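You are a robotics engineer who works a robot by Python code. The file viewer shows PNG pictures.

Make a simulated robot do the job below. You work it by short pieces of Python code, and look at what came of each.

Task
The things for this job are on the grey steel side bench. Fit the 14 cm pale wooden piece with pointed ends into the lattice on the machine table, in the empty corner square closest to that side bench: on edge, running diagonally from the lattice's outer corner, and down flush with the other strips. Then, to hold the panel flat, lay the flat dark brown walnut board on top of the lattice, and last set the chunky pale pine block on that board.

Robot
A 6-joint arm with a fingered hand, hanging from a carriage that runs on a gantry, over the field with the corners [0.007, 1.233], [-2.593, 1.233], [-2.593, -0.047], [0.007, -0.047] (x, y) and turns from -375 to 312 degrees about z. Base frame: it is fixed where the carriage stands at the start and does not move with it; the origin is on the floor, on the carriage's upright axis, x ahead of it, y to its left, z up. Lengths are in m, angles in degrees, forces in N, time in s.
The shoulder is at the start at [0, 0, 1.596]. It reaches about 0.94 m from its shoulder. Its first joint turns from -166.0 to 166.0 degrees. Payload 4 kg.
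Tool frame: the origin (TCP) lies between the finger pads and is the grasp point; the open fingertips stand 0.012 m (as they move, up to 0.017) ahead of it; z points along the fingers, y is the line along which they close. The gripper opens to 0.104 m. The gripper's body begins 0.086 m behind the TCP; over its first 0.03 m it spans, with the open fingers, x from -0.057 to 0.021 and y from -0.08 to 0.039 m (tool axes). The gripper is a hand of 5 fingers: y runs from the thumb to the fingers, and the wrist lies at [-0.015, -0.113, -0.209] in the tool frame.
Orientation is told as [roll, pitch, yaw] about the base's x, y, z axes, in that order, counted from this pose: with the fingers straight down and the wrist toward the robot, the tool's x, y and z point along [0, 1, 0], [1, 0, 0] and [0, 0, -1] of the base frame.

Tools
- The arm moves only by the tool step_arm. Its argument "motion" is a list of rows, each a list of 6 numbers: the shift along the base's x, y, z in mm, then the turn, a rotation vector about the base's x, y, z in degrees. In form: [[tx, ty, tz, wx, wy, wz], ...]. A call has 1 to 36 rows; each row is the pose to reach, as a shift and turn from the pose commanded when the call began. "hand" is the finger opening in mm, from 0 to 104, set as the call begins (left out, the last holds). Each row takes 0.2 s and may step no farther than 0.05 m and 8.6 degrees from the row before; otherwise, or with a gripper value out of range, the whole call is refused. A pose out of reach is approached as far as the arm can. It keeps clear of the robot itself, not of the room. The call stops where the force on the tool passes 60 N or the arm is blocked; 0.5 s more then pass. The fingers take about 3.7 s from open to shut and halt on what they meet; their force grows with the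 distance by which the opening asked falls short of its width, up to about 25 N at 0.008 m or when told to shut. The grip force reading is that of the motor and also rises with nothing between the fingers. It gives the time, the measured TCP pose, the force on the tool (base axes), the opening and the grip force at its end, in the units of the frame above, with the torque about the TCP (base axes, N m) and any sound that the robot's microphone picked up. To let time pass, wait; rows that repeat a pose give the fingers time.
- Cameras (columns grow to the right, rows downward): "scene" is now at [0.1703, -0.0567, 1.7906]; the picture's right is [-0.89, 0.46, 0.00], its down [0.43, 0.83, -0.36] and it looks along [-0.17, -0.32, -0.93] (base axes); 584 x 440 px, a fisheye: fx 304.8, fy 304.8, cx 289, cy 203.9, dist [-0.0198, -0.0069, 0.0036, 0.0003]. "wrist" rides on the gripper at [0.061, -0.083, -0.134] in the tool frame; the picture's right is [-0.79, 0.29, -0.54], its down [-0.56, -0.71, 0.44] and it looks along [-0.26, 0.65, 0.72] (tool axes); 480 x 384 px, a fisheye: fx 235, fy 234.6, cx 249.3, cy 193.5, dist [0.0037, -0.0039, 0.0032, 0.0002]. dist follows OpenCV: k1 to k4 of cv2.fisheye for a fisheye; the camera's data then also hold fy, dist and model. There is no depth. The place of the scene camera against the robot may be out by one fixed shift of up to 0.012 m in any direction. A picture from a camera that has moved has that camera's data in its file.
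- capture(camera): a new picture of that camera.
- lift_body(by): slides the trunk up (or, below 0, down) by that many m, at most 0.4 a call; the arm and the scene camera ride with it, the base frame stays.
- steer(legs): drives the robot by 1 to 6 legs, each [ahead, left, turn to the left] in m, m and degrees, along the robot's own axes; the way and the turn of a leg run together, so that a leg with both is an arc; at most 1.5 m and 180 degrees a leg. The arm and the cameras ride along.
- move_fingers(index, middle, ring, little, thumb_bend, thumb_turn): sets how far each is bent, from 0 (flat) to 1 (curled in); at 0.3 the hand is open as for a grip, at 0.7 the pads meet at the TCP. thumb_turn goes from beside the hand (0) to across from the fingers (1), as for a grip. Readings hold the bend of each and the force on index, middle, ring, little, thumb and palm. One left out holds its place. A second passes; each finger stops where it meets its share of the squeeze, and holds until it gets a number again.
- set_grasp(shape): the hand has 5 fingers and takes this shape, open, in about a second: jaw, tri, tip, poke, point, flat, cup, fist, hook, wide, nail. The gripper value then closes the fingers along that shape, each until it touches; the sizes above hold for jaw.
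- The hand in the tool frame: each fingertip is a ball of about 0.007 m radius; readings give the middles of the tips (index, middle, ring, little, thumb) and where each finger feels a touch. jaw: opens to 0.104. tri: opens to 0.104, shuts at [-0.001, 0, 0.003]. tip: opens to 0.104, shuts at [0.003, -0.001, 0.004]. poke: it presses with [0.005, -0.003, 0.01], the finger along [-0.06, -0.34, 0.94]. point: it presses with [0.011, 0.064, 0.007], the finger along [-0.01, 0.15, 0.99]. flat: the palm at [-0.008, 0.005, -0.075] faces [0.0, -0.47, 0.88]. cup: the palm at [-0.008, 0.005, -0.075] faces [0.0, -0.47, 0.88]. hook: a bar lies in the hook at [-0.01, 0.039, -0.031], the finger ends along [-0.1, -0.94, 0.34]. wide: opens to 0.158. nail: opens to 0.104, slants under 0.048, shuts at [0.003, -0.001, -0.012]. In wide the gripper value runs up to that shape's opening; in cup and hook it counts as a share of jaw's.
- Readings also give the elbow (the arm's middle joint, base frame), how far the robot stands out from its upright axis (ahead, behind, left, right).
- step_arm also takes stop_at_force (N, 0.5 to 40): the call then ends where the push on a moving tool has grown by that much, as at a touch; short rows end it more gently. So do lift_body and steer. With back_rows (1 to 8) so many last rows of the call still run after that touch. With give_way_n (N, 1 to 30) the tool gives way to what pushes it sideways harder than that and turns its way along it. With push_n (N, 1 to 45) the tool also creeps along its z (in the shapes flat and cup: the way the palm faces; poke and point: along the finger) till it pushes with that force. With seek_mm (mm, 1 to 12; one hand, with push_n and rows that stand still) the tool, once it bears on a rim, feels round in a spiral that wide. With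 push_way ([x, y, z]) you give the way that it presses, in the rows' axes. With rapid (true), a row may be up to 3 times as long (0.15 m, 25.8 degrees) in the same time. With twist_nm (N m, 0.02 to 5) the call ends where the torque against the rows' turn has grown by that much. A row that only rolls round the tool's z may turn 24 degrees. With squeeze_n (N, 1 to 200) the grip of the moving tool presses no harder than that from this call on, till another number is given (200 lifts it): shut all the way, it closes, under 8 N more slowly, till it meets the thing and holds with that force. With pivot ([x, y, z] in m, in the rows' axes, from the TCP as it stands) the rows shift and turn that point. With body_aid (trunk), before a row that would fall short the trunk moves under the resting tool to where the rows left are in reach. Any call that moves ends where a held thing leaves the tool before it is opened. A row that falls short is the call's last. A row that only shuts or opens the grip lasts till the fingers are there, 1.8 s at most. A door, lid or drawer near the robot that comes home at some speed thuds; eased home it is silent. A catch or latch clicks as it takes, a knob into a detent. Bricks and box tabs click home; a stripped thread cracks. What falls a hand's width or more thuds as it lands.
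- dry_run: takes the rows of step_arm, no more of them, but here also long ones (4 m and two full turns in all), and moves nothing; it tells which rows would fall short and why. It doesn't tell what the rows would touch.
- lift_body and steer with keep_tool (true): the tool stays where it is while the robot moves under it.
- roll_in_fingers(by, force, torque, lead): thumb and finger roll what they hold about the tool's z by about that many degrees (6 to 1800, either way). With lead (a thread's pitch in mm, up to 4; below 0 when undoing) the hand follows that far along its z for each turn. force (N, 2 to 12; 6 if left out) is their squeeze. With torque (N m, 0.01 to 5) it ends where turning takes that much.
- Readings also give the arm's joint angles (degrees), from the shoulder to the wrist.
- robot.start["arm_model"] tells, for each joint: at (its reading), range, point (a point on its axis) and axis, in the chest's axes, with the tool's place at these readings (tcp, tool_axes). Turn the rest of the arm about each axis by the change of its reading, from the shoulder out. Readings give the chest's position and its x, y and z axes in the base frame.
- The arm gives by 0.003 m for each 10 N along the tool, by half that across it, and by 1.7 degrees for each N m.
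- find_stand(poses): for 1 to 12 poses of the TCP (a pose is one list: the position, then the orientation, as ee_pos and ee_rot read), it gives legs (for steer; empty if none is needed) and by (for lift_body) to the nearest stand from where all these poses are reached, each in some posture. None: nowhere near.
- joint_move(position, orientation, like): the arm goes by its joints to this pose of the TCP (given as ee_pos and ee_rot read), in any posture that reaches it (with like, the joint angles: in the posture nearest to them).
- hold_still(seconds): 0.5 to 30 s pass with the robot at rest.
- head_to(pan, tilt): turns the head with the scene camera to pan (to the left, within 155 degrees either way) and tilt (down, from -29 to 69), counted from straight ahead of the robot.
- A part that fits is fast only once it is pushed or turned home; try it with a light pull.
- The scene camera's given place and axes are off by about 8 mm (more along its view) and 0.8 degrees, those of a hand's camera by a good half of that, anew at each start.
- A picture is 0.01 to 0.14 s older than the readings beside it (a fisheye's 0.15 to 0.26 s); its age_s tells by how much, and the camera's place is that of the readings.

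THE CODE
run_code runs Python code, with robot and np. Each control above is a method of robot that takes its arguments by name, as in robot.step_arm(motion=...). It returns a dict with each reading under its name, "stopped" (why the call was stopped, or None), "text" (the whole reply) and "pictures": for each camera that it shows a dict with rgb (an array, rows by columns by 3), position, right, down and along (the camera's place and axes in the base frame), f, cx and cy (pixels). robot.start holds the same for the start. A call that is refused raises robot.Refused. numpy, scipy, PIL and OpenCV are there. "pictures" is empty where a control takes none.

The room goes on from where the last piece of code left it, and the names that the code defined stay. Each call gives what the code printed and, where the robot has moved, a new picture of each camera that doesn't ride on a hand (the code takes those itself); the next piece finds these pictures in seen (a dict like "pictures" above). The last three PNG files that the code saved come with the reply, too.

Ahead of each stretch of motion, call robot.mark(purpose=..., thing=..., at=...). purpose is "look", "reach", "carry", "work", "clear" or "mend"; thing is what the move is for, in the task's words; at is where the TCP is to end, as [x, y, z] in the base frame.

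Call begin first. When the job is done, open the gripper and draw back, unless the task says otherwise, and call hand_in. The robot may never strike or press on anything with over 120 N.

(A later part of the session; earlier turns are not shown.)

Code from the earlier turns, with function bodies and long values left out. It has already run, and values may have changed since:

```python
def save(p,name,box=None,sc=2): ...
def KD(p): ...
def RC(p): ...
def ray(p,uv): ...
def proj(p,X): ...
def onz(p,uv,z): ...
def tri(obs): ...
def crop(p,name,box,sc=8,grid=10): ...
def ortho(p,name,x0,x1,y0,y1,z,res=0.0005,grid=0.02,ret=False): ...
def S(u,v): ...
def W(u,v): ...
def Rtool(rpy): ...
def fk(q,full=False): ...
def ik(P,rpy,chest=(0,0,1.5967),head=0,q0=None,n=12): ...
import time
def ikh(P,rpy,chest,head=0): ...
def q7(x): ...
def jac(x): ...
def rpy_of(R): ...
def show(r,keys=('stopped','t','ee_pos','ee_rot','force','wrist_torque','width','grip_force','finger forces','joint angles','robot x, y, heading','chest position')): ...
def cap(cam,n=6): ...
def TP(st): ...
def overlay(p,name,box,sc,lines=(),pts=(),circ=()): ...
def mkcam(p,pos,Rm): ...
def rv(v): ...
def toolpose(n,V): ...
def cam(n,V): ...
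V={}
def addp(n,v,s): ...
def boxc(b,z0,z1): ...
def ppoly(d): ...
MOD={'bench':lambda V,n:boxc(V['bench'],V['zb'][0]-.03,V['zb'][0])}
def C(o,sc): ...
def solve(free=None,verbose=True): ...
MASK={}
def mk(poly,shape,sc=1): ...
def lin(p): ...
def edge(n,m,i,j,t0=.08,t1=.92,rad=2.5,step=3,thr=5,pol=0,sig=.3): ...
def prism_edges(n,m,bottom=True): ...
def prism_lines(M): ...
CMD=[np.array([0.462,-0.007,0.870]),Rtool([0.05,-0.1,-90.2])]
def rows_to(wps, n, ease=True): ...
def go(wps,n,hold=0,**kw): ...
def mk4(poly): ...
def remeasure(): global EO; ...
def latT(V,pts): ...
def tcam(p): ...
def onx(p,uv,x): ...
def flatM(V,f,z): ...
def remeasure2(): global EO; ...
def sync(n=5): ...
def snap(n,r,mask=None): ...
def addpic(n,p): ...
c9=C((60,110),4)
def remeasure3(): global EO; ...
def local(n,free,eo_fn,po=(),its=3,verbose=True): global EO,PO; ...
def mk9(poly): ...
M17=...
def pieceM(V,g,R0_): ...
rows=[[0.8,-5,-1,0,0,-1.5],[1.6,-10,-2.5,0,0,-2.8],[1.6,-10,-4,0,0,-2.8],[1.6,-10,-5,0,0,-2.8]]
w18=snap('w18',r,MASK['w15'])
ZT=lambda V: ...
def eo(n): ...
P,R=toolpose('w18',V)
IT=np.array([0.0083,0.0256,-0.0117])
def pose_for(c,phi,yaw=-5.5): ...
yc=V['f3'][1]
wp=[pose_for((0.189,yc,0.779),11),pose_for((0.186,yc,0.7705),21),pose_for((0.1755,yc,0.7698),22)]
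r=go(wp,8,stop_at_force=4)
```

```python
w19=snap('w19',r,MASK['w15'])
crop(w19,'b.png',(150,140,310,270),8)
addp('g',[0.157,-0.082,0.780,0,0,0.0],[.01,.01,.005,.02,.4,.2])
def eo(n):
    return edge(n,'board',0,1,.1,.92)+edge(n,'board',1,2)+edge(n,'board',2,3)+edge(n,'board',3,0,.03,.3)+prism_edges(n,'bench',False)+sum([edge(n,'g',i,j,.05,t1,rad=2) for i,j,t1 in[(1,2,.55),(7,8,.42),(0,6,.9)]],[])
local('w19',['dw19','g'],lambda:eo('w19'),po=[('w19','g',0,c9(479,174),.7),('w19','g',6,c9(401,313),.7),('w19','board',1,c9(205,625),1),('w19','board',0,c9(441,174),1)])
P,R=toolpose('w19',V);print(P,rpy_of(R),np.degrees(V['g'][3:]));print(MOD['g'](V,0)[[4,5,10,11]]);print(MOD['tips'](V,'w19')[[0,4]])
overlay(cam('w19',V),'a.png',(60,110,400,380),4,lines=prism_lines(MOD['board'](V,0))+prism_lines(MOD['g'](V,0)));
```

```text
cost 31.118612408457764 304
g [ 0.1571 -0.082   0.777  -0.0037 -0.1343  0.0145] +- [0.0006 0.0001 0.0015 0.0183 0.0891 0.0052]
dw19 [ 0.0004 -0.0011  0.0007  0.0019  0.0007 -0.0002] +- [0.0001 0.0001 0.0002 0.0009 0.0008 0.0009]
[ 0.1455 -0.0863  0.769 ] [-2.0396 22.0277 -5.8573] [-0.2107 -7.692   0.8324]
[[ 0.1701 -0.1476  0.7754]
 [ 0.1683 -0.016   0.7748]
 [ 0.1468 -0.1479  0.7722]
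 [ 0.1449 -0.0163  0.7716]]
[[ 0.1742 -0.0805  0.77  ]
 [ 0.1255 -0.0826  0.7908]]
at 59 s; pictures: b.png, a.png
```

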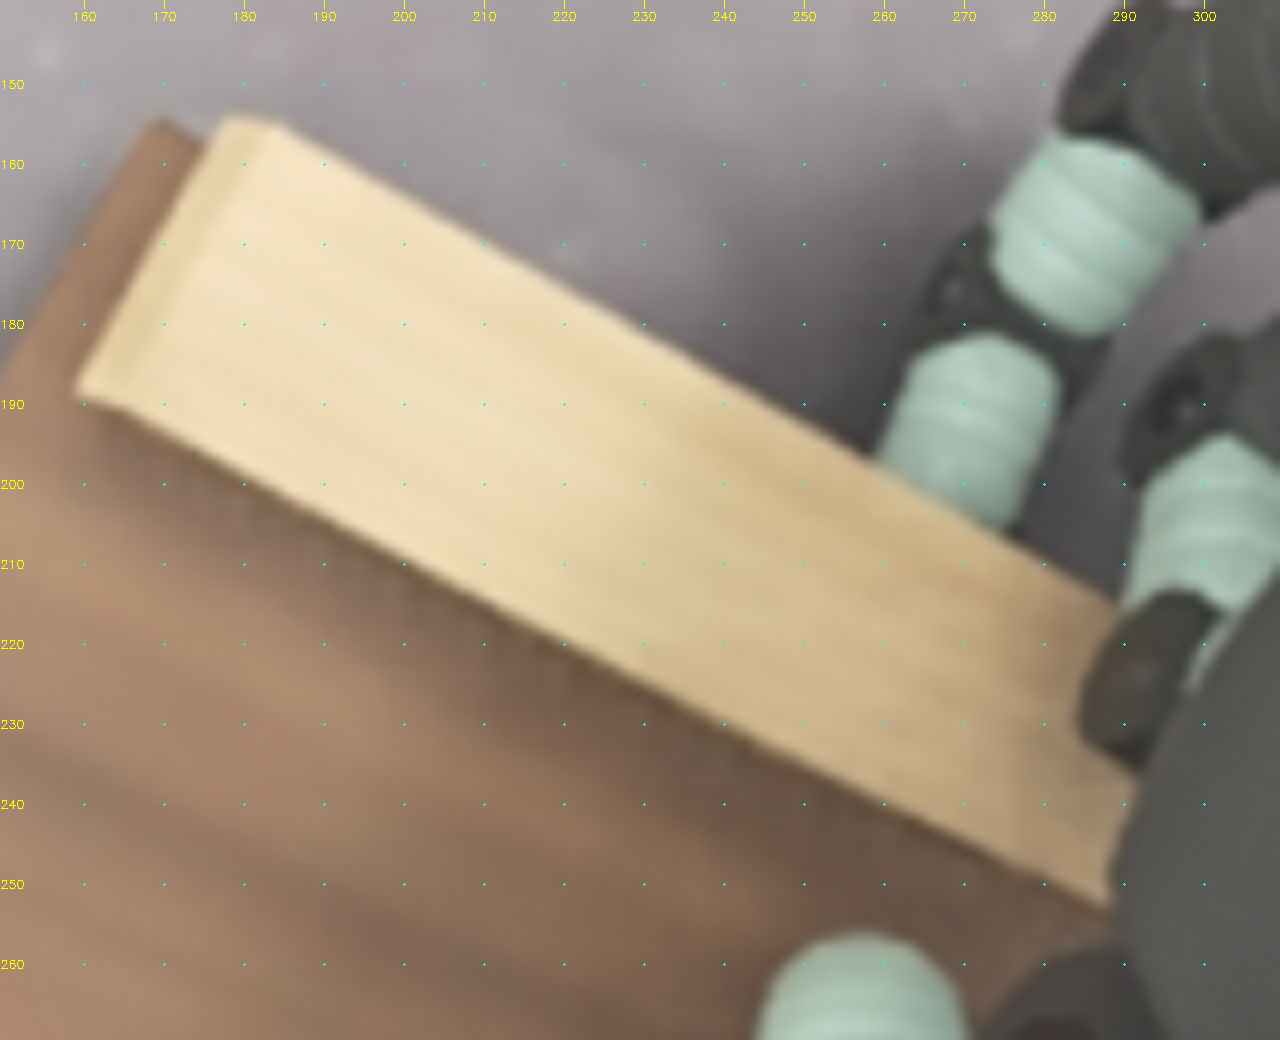

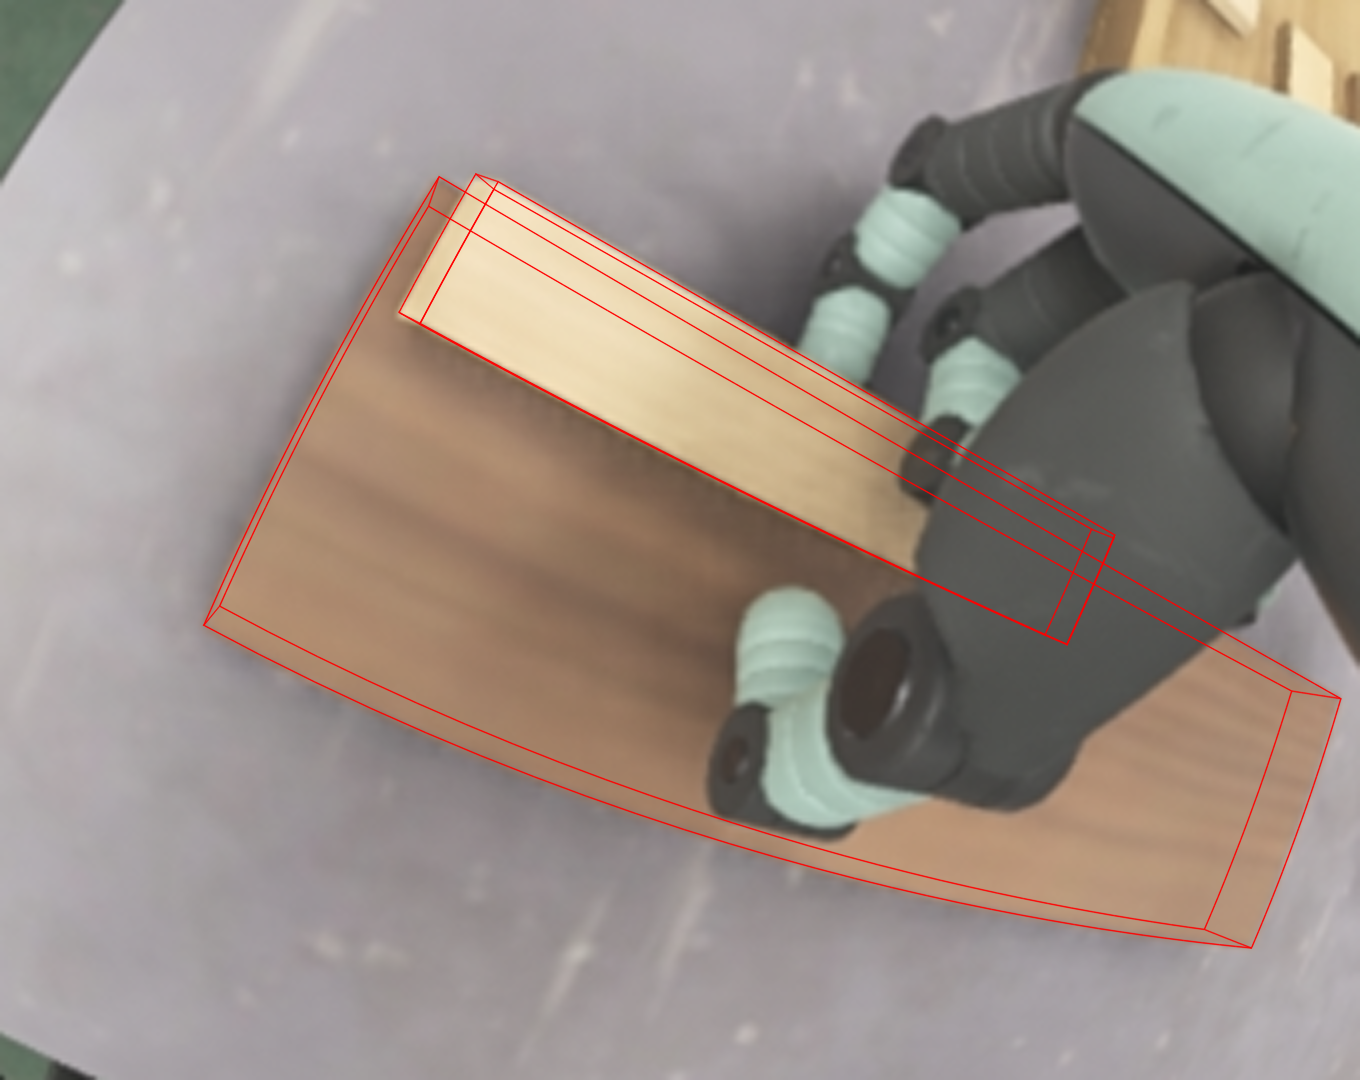

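```python
w19b=cap('wrist');print(np.abs(w19b['f32']-w19['f32'])[140:270,150:310].max())
def eo(n):
    return edge(n,'board',0,1,.1,.92)+edge(n,'board',1,2)+edge(n,'board',2,3)+edge(n,'board',3,0,.03,.3)+prism_edges(n,'bench',False)+sum([edge(n,'f3',i,j,.05,t1,rad=2) for i,j,t1 in[(1,2,.55),(7,8,.55),(0,6,.9)]],[])
local('w19',['dw19','f3'],lambda:eo('w19'),po=[('w19','f3',0,c9(474,177),.7),('w19','f3',6,c9(397,315),.7),('w19','board',1,c9(205,625),1),('w19','board',0,c9(441,174),1)])
P,R=toolpose('w19',V);print(P,rpy_of(R));print(MOD['f3'](V,0)[[4,5,10,11]]);print(MOD['tips'](V,'w19')[[0,4]])
overlay(cam('w19',V),'a.png',(150,140,310,270),8,lines=prism_lines(MOD['board'](V,0))+prism_lines(MOD['f3'](V,0)),circ=[(t,.007) for t in MOD['tips'](V,'w19')]);
```

```text
3.6666718
cost 29.74279109243072 310
f3 [ 0.156  -0.082   1.5864] +- [0.0002 0.0001 0.0035]
dw19 [ 0.0004 -0.0011  0.0007  0.0019  0.0007 -0.0002] +- [0.0001 0.0001 0.0002 0.0009 0.0008 0.0009]
[ 0.1455 -0.0863  0.769 ] [-2.0407 22.0278 -5.8576]
[[ 0.1688 -0.1476  0.7763]
 [ 0.1668 -0.016   0.7763]
 [ 0.1453 -0.148   0.7763]
 [ 0.1432 -0.0164  0.7763]]
[[ 0.1742 -0.0805  0.77  ]
 [ 0.1255 -0.0826  0.7908]]
at 59 s; pictures: a.png
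```

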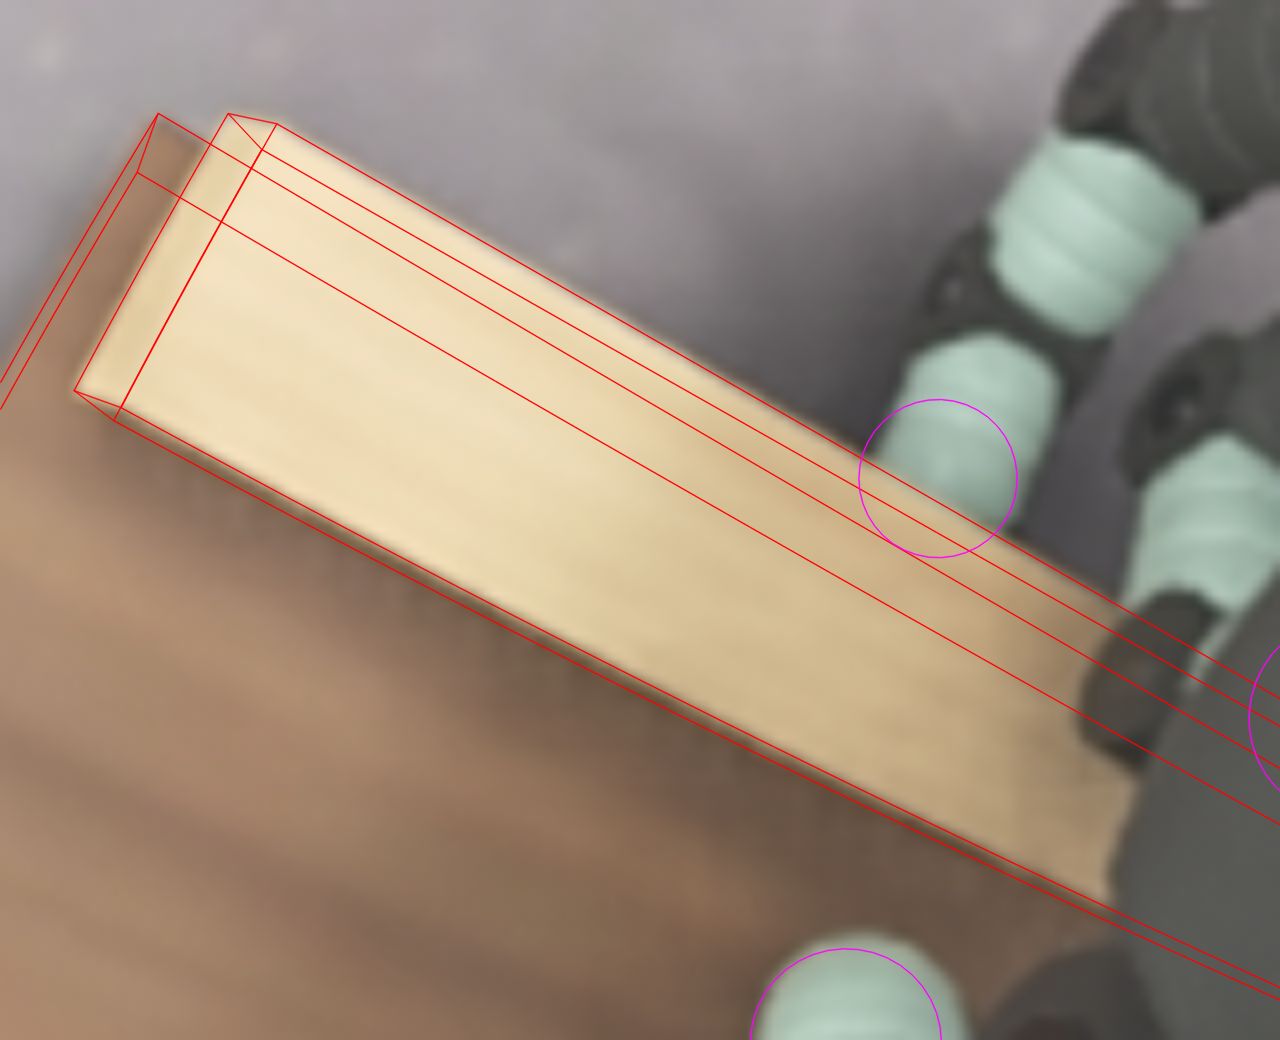

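```python
CMD[0],CMD[1]=toolpose('w19',V)
yc=-0.0808
IT=np.array([0.0075,0.021,-0.0115])
r=go([pose_for((0.1765,yc,0.7695),26.5)],3,hand=30);print(r['fingertips'],r.get('touch'))
IT=np.array([0.0068,0.0168,-0.0113])
r=go([pose_for((0.1745,yc,0.7695),27)],2,hand=22);print(r['fingertips'],r.get('touch'))
time.sleep(0.5)
w20=snap('w20',r,M17)
print(MOD['tips'](V,'w20')[[0,4]])
overlay(cam('w20',V),'a.png',(60,110,400,380),4,lines=prism_lines(MOD['board'](V,0))+prism_lines(MOD['f3'](V,0)),circ=[(t,.007) for t in MOD['tips'](V,'w20')]);
```

```text
{'stopped': None, 't': 60.2, 'ee_pos': [0.1524, -0.0865, 0.769], 'ee_rot': [-3.2, 26.2, -6.2], 'force': [0.0, 0.2, 0.1], 'wrist_torque': [-0.04, -0.02, 0.0], 'width': 0.0302, 'grip_force': 0.0, 'finger forces': [0.1, 0.1, 0.1, 0.1, 0.2, 0.0], 'joint angles': [62.5, 27.6, 0.0, 49.1, -20.0, -67.3, -38.4], 'robot x, y, heading': [-0.118, 0.3503, 0.6], 'chest position': [-0.1182, 0.349, 1.4319]}
[[0.0083, 0.0199, -0.0124], [-0.0102, -0.0046, -0.0487], [-0.0255, -0.0066, -0.0566], [-0.0424, -0.0101, -0.0638], [0.0014, -0.0218, -0.0141]] None
{'stopped': None, 't': 61.1, 'ee_pos': [0.1546, -0.0883, 0.7667], 'ee_rot': [-2.8, 26.6, -6.2], 'force': [-0.4, -0.5, 2.2], 'wrist_torque': [0.02, -0.08, 0.03], 'width': 0.0212, 'grip_force': 3.4, 'finger forces': [1.3, 0.4, 0.0, 0.1, 1.1, 0.0], 'joint angles': [62.1, 28.5, 0.0, 47.4, -18.9, -66.9, -39.1], 'robot x, y, heading': [-0.118, 0.3502, 0.6], 'chest position': [-0.1181, 0.3489, 1.4319]}
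[[0.0066, 0.0155, -0.0129], [-0.0105, -0.0029, -0.0521], [-0.0265, -0.0064, -0.0603], [-0.0419, -0.0104, -0.0666], [0.0008, -0.0183, -0.0142]] [[0.009, 0.0336, -0.0098], [-0.0102, 0.011, -0.0253], None, None, [0.001, -0.0107, -0.0152]]
[[ 0.1736 -0.0826  0.7718]
 [ 0.1436 -0.0851  0.7883]]
at 61 s; pictures: scene, a.png
```

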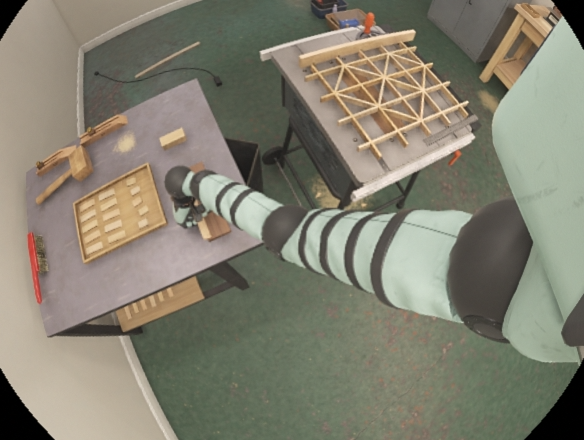

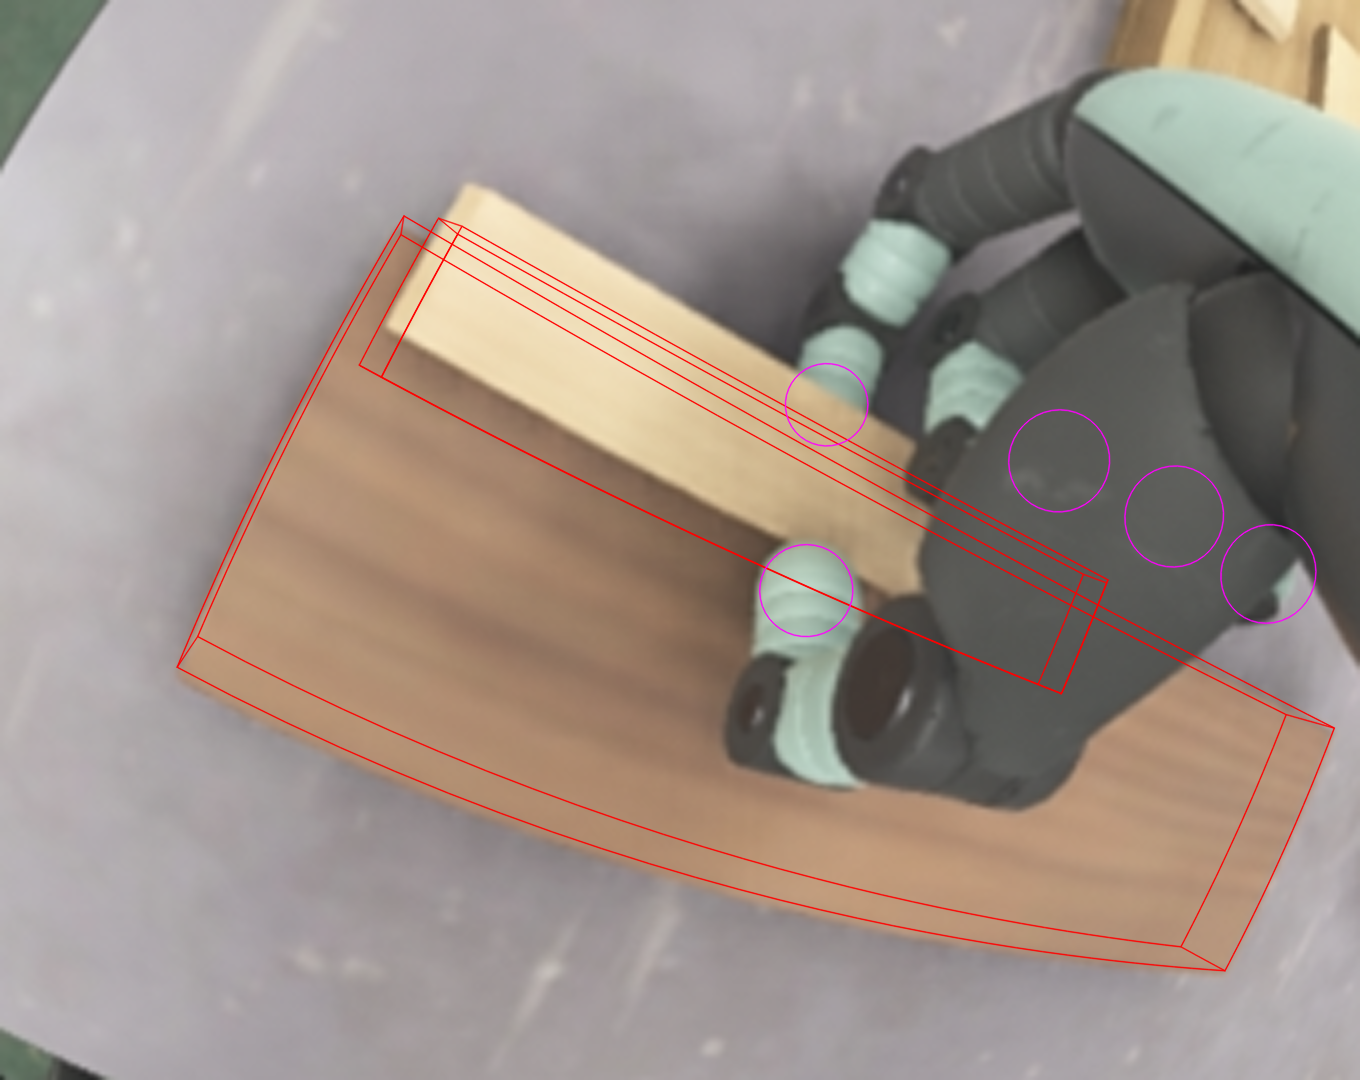

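```python
r=robot.move_fingers(middle=1,ring=1,little=1);show(r);print(r['fingertips'],r.get('touch'),r['bend'])
w21=snap('w21',r,M17)
print(MOD['tips'](V,'w21')[[0,4]])
overlay(cam('w21',V),'a.png',(60,110,400,380),4,lines=prism_lines(MOD['board'](V,0)),circ=[(t,.007) for t in MOD['tips'](V,'w21')]);
```

```text
{'stopped': None, 't': 62.4, 'ee_pos': [0.1544, -0.0882, 0.7669], 'ee_rot': [-2.8, 26.7, -6.2], 'force': [0.0, 0.1, 2.8], 'wrist_torque': [0.02, 0.02, -0.01], 'width': 0.0164, 'grip_force': 1.4, 'finger forces': [0.2, 0.4, 0.1, 0.0, 3.1, 0.0], 'joint angles': [62.0, 28.5, 0.0, 47.5, -18.7, -67.0, -39.1], 'robot x, y, heading': [-0.118, 0.3503, 0.6], 'chest position': [-0.1181, 0.3489, 1.4319]}
[[0.0075, 0.0137, -0.0125], [-0.0094, -0.0054, -0.0575], [-0.0254, -0.0098, -0.0632], [-0.0429, -0.0109, -0.0672], [0.0011, -0.0174, -0.0142]] [None, [-0.01, 0.0109, -0.0259], None, None, [0.0047, -0.0117, -0.0073]] [0.73, 0.99, 1.0, 1.0, 0.5, 1.0]
[[ 0.1726 -0.0811  0.7716]
 [ 0.1452 -0.0845  0.7874]]
at 62 s; pictures: scene, a.png
```

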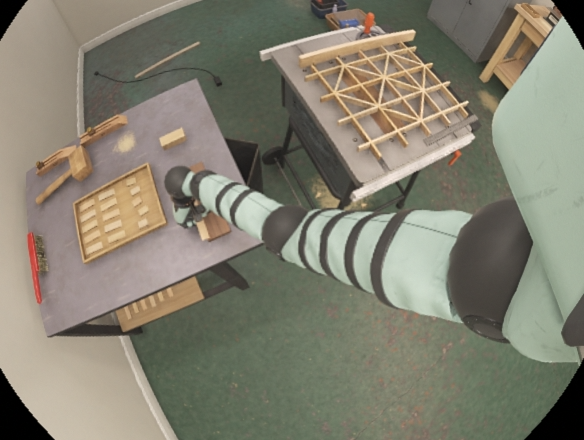

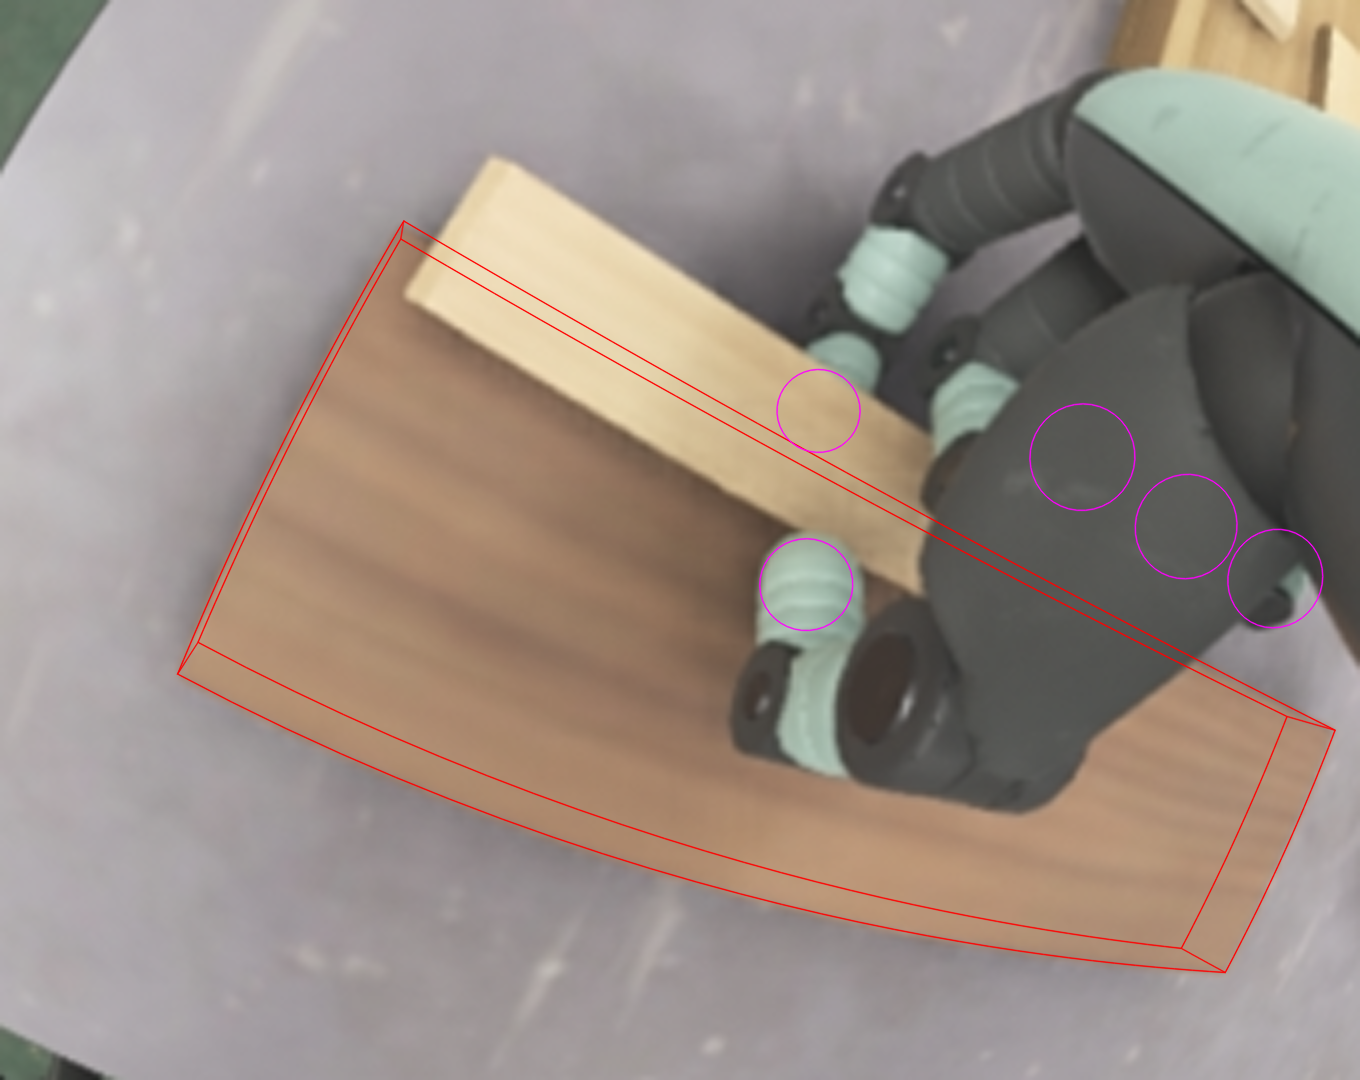

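```python
P,R=CMD[0].copy(),CMD[1].copy()
TT=np.array([0.0011,-0.0174,-0.0142]);T0=P+R@TT;print(T0)
def pose_T(c,phi,yaw=-5.5):
    Rr=rv([0,np.radians(phi),0])@Rtool([0,0,yaw]);return np.array(c)-Rr@TT,Rr
wp=[pose_T(T0+[0.0003,0,0.0008],22),pose_T(T0+[0,0,0.001],15),pose_T(T0+[-0.0005,0,0.0012],8),pose_T(T0+[-0.0015,0,0.0015],0,-7)]
robot.mark(purpose='mend',thing='pale wooden piece with pointed ends',at=wp[-1][0].tolist())
r=go(wp,8,stop_at_force=8);print(r['fingertips'],r.get('touch'))
w22=snap('w22',r,M17)
print(MOD['tips'](V,'w22')[[0,4]])
overlay(cam('w22',V),'a.png',(60,110,400,380),4,lines=prism_lines(MOD['board'](V,0)),circ=[(t,.007) for t in MOD['tips'](V,'w22')]);
```

```text
[ 0.145  -0.0832  0.7878]
{'stopped': None, 't': 64.5, 'ee_pos': [0.1623, -0.0874, 0.7752], 'ee_rot': [-0.2, -0.1, -7.0], 'force': [0.9, 0.0, 0.4], 'wrist_torque': [0.03, 0.04, -0.04], 'width': 0.0151, 'grip_force': 0.1, 'finger forces': [0.0, 0.0, 0.0, 0.0, 0.0, 0.1], 'joint angles': [77.0, 25.3, 0.0, 47.2, -52.0, -44.2, -23.5], 'robot x, y, heading': [-0.118, 0.3502, 0.6], 'chest position': [-0.118, 0.3488, 1.4319]}
[[0.0069, 0.0123, -0.0137], [-0.0103, -0.0068, -0.0577], [-0.0254, -0.0098, -0.0632], [-0.0429, -0.0109, -0.0672], [0.0012, -0.0166, -0.0136]] None
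[[ 0.1737 -0.0824  0.7879]
 [ 0.1443 -0.0845  0.7878]]
at 65 s; pictures: scene, a.png
```

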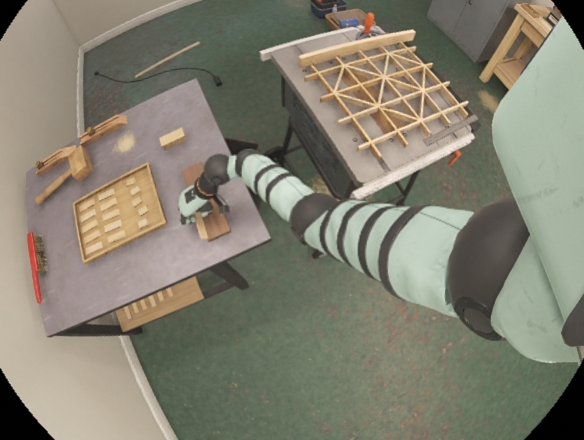

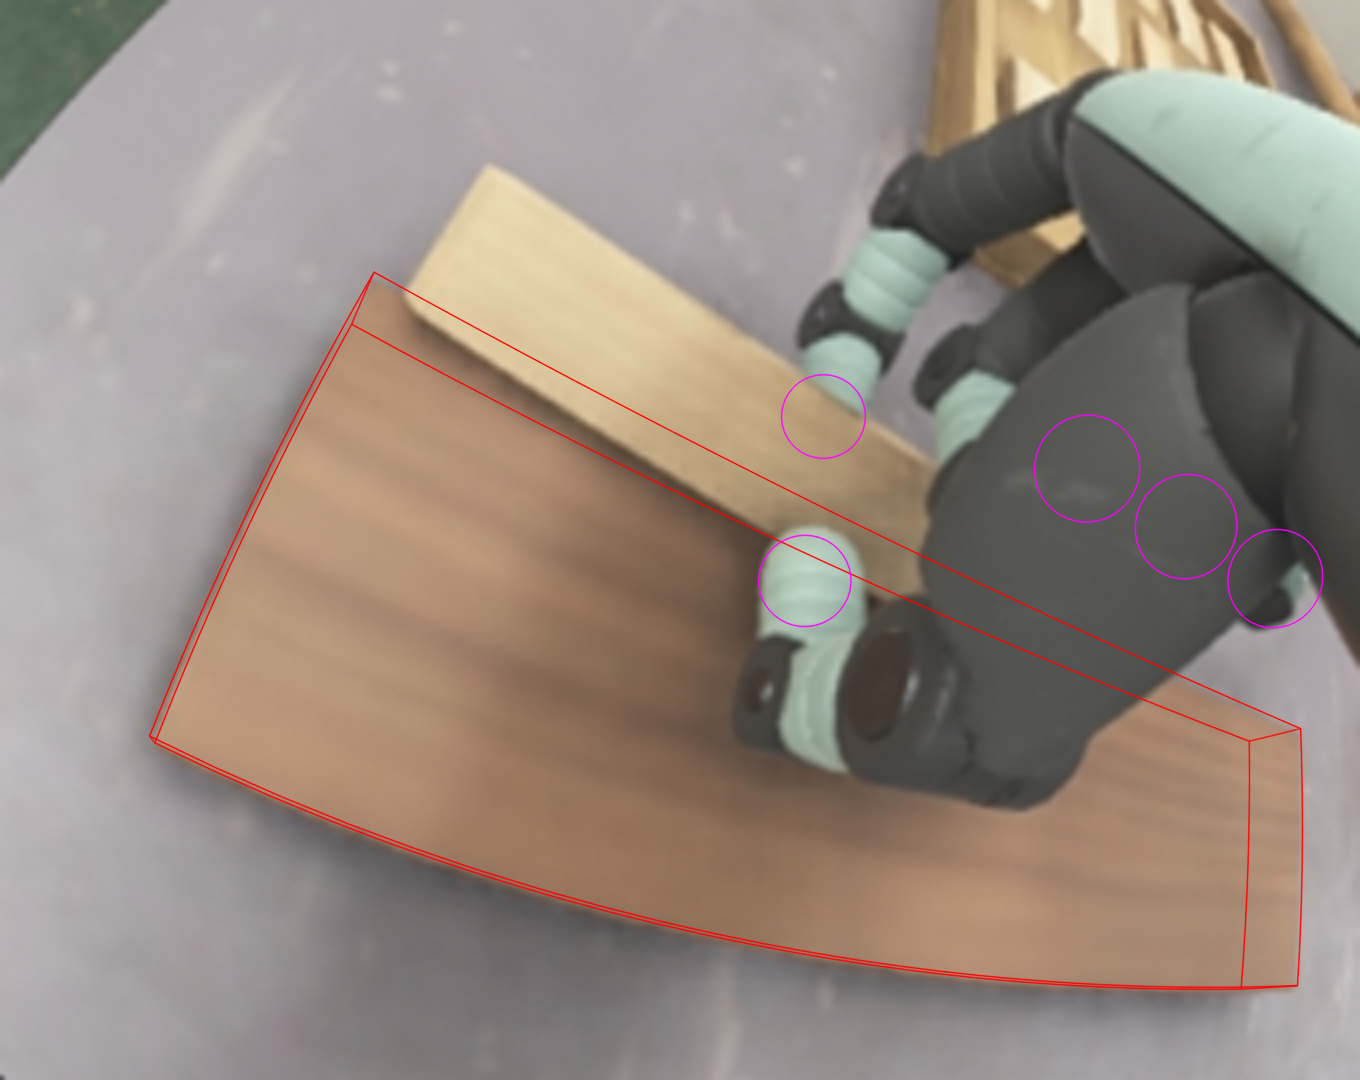

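```python
def leanM(V,l):
    d=V['pdim'];M=flatM(V,[d[2]/2,0,np.pi/2],0)
    return M@rv([0,-l[3],0]).T@rv([0,0,l[2]]).T+[l[0],l[1],ZT(V)]
addp('ln',[0.157,-0.082,-0.1,0.9],[.02,.02,.2,.5]);MOD['ln']=lambda V,n:leanM(V,V['ln'])
def eob(n): return edge(n,'board',0,1,.1,.92)+edge(n,'board',1,2)+edge(n,'board',2,3)+edge(n,'board',3,0,.03,.3)+prism_edges(n,'bench',False)
local('w22',['dw22','ln'],lambda:eob('w22')+sum([edge('w22','ln',i,j,.05,t1,rad=2) for i,j,t1 in[(1,2,.55),(7,8,.4),(0,6,.9)]],[]),po=[('w22','ln',0,c9(487,164),.7),('w22','ln',6,c9(404,294),.7),('w22','ln',7,c9(414,313),.7),('w22','board',1,c9(151,739),1)])
print(np.degrees(V['ln'][2:]));print(MOD['ln'](V,0)[[10,11,1,2]]);print(MOD['tips'](V,'w22')[[0,4]])
overlay(cam('w22',V),'a.png',(140,140,310,270),7,lines=prism_lines(MOD['board'](V,0))+prism_lines(MOD['ln'](V,0)));
```

```text
cost 15.993887705826582 357
dw22 [0.0006 0.0006 0.0006 0.0007 0.0032 0.0006] +- [0.0001 0.0001 0.0002 0.0011 0.0008 0.0008]
ln [ 0.1594 -0.0823 -0.1014  0.8999] +- [0.0007 0.0002 0.0059 0.0927]
[-5.8101 51.5602]
[[ 0.1528 -0.1477  0.7763]
 [ 0.1661 -0.0168  0.7763]
 [ 0.1751 -0.0177  0.7992]
 [ 0.1618 -0.1486  0.7992]]
[[ 0.1743 -0.0818  0.7885]
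 [ 0.145  -0.084   0.7884]]
at 65 s; pictures: a.png
```

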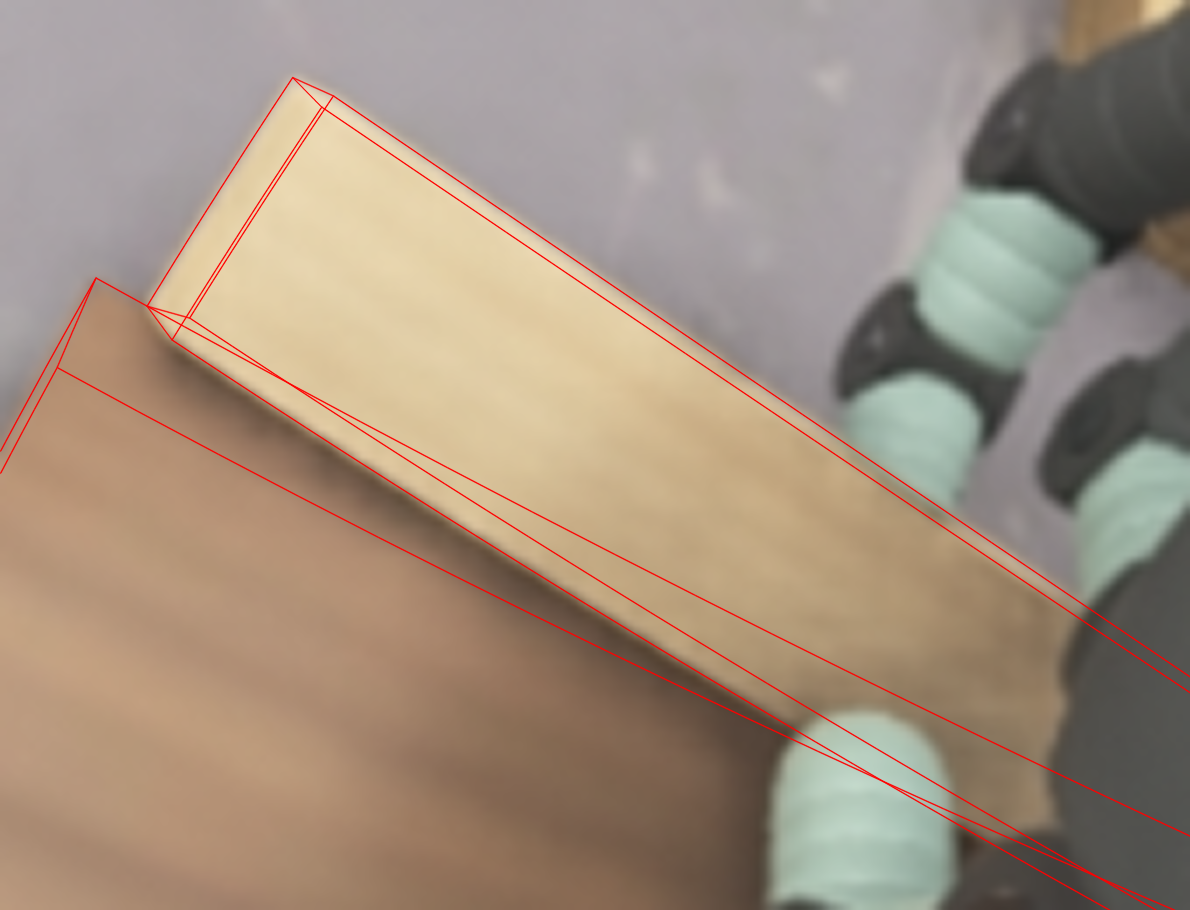

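```python
rows=[[-1.3,0.1,1.6,0,0,0],[-3,0.3,3,0,0,0],[-4.8,0.5,4,0,0,0],[-6.5,0.7,4.5,0,0,0]]
r=robot.step_arm(motion=rows);show(r);print(r['fingertips'],r.get('touch'))
CMD[0]=CMD[0]+np.array(rows[-1][:3])/1e3
time.sleep(0.3)
w23=snap('w23',r,M17)
print(MOD['tips'](V,'w23')[[0,4]])
l=V['ln'].copy();l[3]=np.pi/2
overlay(cam('w23',V),'a.png',(140,140,310,270),7,lines=prism_lines(MOD['board'](V,0))+prism_lines(leanM(V,l)));
```

```text
{'stopped': None, 't': 65.7, 'ee_pos': [0.1551, -0.087, 0.7777], 'ee_rot': [-0.2, -0.1, -7.0], 'force': [-0.1, 0.5, -0.5], 'wrist_torque': [0.01, 0.0, -0.01], 'width': 0.0151, 'grip_force': 0.0, 'finger forces': [0.0, 0.1, 0.1, 0.0, 0.0, 0.0], 'joint angles': [78.0, 24.5, 0.0, 49.2, -53.7, -45.1, -22.5], 'robot x, y, heading': [-0.118, 0.3503, 0.6], 'chest position': [-0.1182, 0.3491, 1.4319]}
[[0.0069, 0.0123, -0.0137], [-0.0103, -0.0068, -0.0577], [-0.0254, -0.0098, -0.0632], [-0.0429, -0.0109, -0.0672], [0.0012, -0.0166, -0.0136]] None
[[ 0.1678 -0.0821  0.7919]
 [ 0.1384 -0.0843  0.7918]]
at 66 s; pictures: scene, a.png
```

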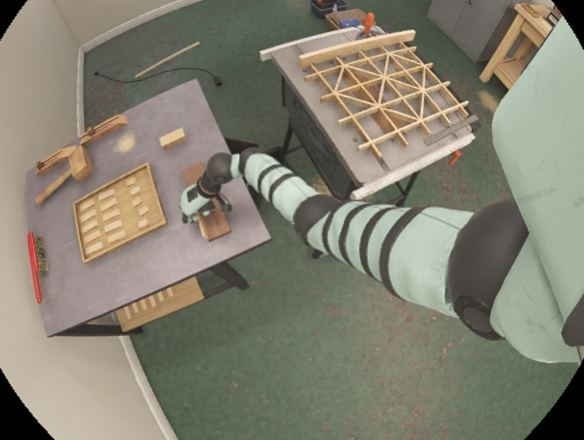

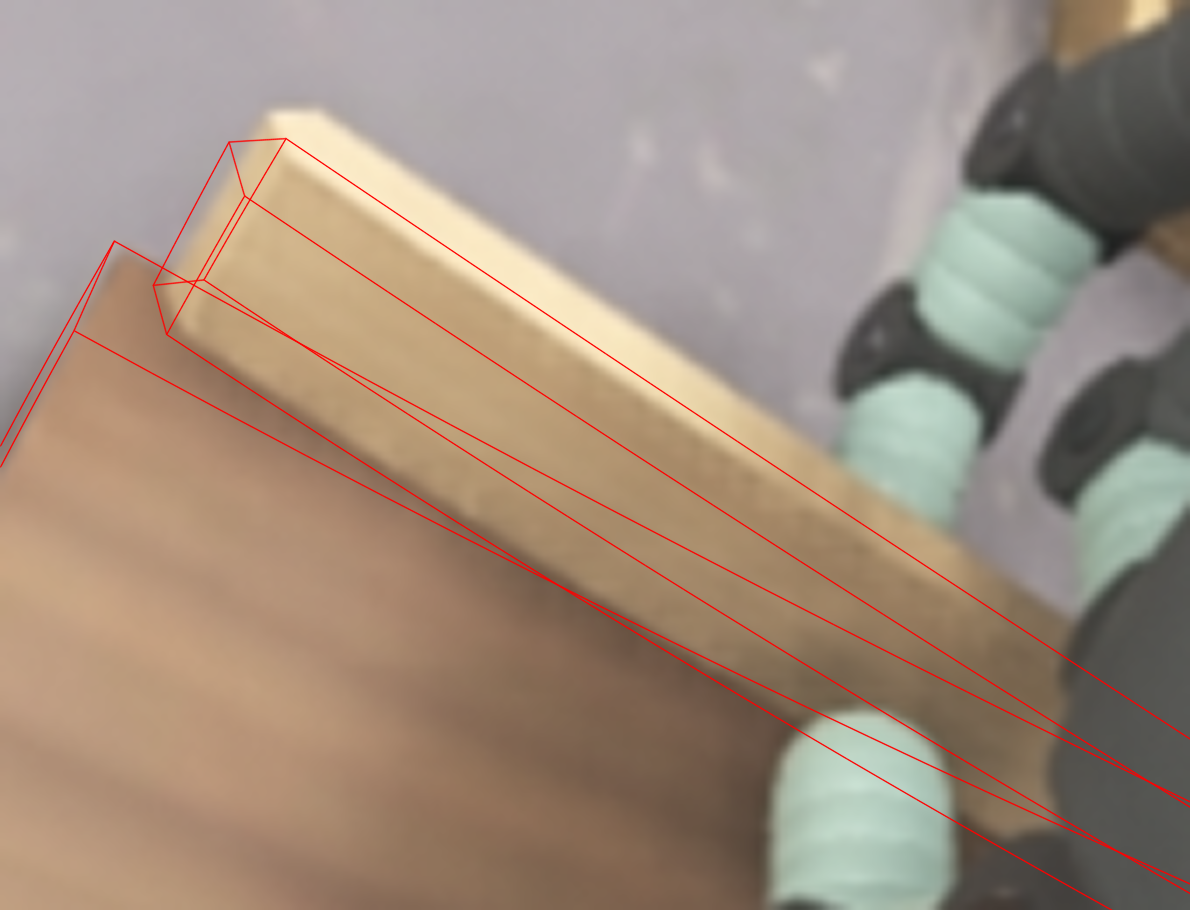

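```python
w23=snap('w23',r,M17)
c7=C((140,140),7)
crop(w23,'b.png',(150,145,215,200),14)
def eol(n): return eob(n)+sum([edge(n,'ln',i,j,.05,t1,rad=2) for i,j,t1 in[(1,2,.55),(5,4,.55),(7,8,.4),(0,6,.9)]],[])
local('w23',['dw23','ln'],lambda:eol('w23'),po=[('w23','ln',0,c7(268,112),.7),('w23','ln',5,c7(322,109),.7),('w23','ln',1,c7(285,160),.7),('w23','ln',6,c7(160,277),.7),('w23','ln',7,c7(178,330),.7),('w23','board',0,c7(124,252),1)])
print(np.degrees(V['ln'][2:]));print(MOD['ln'](V,0)[[10,11,1,2]]);print(MOD['tips'](V,'w23')[[0,4]])
overlay(cam('w23',V),'a.png',(140,140,310,270),7,lines=prism_lines(MOD['board'](V,0))+prism_lines(MOD['ln'](V,0)));
```

```text
cost 14.799281779705522 398
ln [ 0.1599 -0.0823 -0.1003  1.3755] +- [0.0003 0.0001 0.0045 0.0079]
dw23 [ 0.0001  0.001   0.0002  0.0007 -0.0008  0.0004] +- [0.0001 0.0001 0.0002 0.001  0.0008 0.0008]
[-5.7444 78.8123]
[[ 0.1533 -0.1478  0.7763]
 [ 0.1665 -0.0169  0.7763]
 [ 0.1641 -0.0166  0.8008]
 [ 0.1509 -0.1476  0.8008]]
[[ 0.1679 -0.0811  0.7921]
 [ 0.1385 -0.0833  0.792 ]]
at 66 s; pictures: b.png, a.png
```

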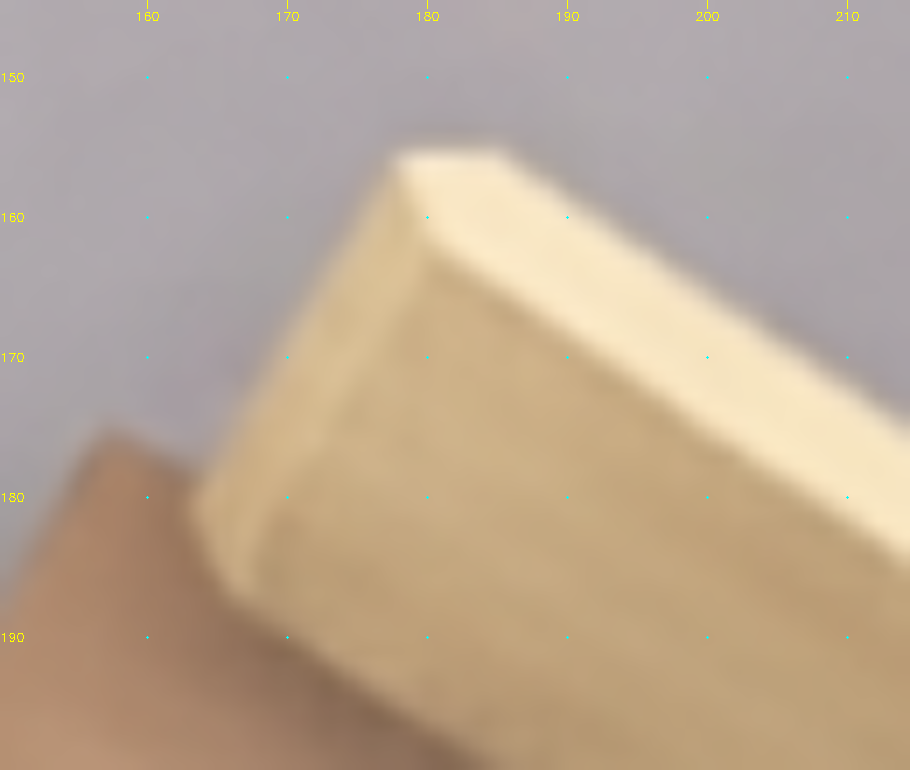

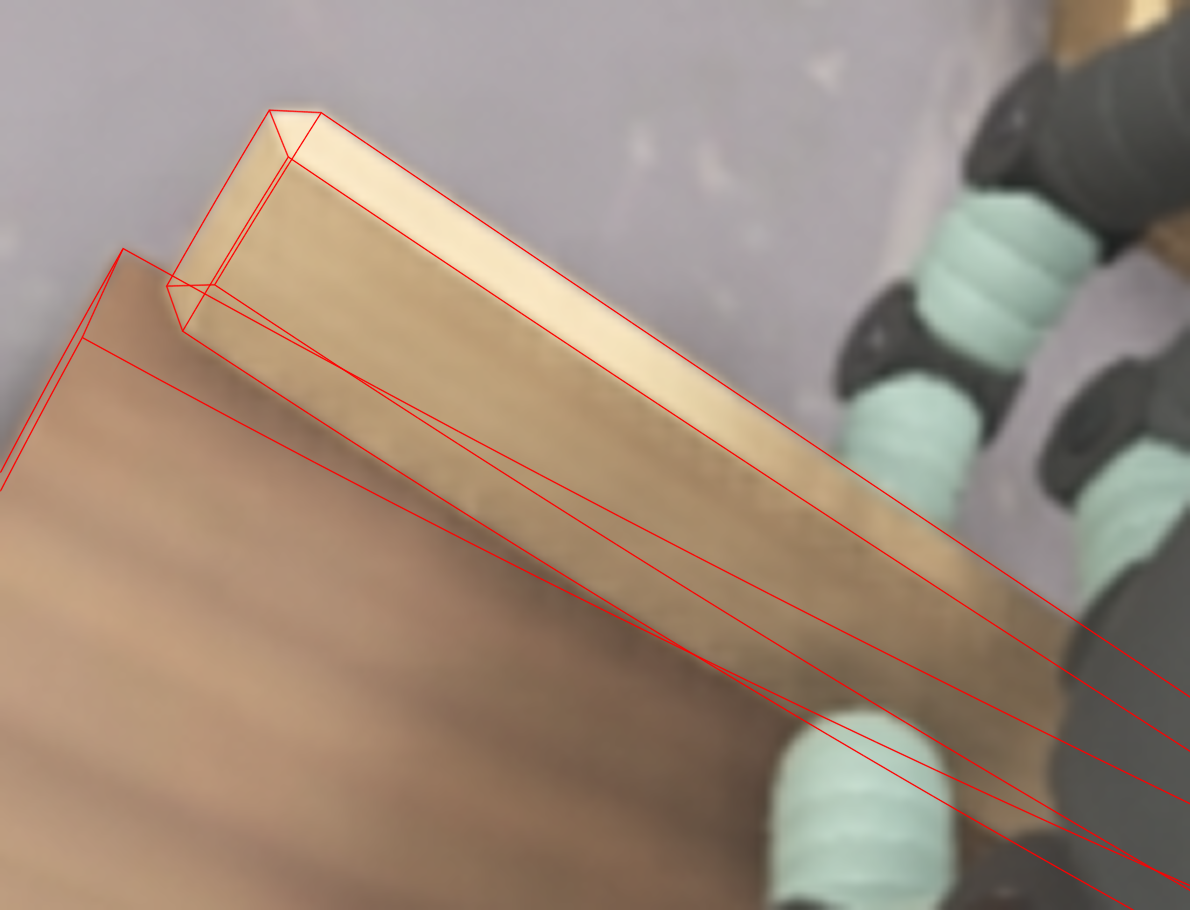

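```python
rows=[[-1.8,0.2,1.2,0,0,0],[-3.4,0.3,2,0,0,0]]
r=robot.step_arm(motion=rows);show(r);print(r['fingertips'],r.get('touch'))
CMD[0]=CMD[0]+np.array(rows[-1][:3])/1e3
time.sleep(0.3)
w24=snap('w24',r,M17)
V['ln'][3]=np.pi/2
local('w24',['dw24'],lambda:eob('w24'))
overlay(cam('w24',V),'b.png',(140,140,310,270),7,lines=prism_lines(MOD['board'](V,0))+prism_lines(MOD['ln'](V,0)));
local('w24',['dw24','ln'],lambda:eol('w24'))
print(np.degrees(V['ln'][2:]));print(MOD['ln'](V,0)[[10,11,1,2]]);print(MOD['tips'](V,'w24')[[0,4]])
overlay(cam('w24',V),'a.png',(140,140,310,270),7,lines=prism_lines(MOD['board'](V,0))+prism_lines(MOD['ln'](V,0)));
```

```text
{'stopped': None, 't': 66.4, 'ee_pos': [0.1535, -0.0875, 0.7816], 'ee_rot': [-0.2, -0.1, -7.0], 'force': [-0.2, 0.0, -0.6], 'wrist_torque': [0.0, -0.02, -0.02], 'width': 0.0151, 'grip_force': 0.2, 'finger forces': [0.1, 0.0, 0.0, 0.0, 0.0, 0.1], 'joint angles': [78.5, 24.2, 0.0, 50.2, -54.6, -45.6, -21.8], 'robot x, y, heading': [-0.118, 0.3503, 0.6], 'chest position': [-0.1181, 0.3489, 1.4319]}
[[0.0069, 0.0123, -0.0137], [-0.0103, -0.0068, -0.0577], [-0.0254, -0.0098, -0.0632], [-0.0429, -0.0109, -0.0672], [0.0012, -0.0166, -0.0136]] None
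cost 9.167128029593638 304
dw24 [ 0.0001 -0.0002 -0.001   0.0009 -0.0006 -0.0004] +- [0.0001 0.0001 0.0002 0.0011 0.0008 0.0008]
cost 13.28931897333223 393
ln [ 0.1601 -0.0824 -0.1007  1.5862] +- [0.0003 0.0001 0.0043 0.0071]
dw24 [ 0.0001 -0.0002 -0.001   0.0008 -0.0006 -0.0004] +- [0.0001 0.0001 0.0002 0.001  0.0008 0.0008]
[-5.7702 90.8825]
[[ 0.1535 -0.1478  0.7763]
 [ 0.1667 -0.0169  0.7763]
 [ 0.1593 -0.0162  0.7997]
 [ 0.1461 -0.1471  0.7997]]
[[ 0.1657 -0.0813  0.7948]
 [ 0.1364 -0.0834  0.7946]]
at 66 s; pictures: scene, b.png, a.png
```

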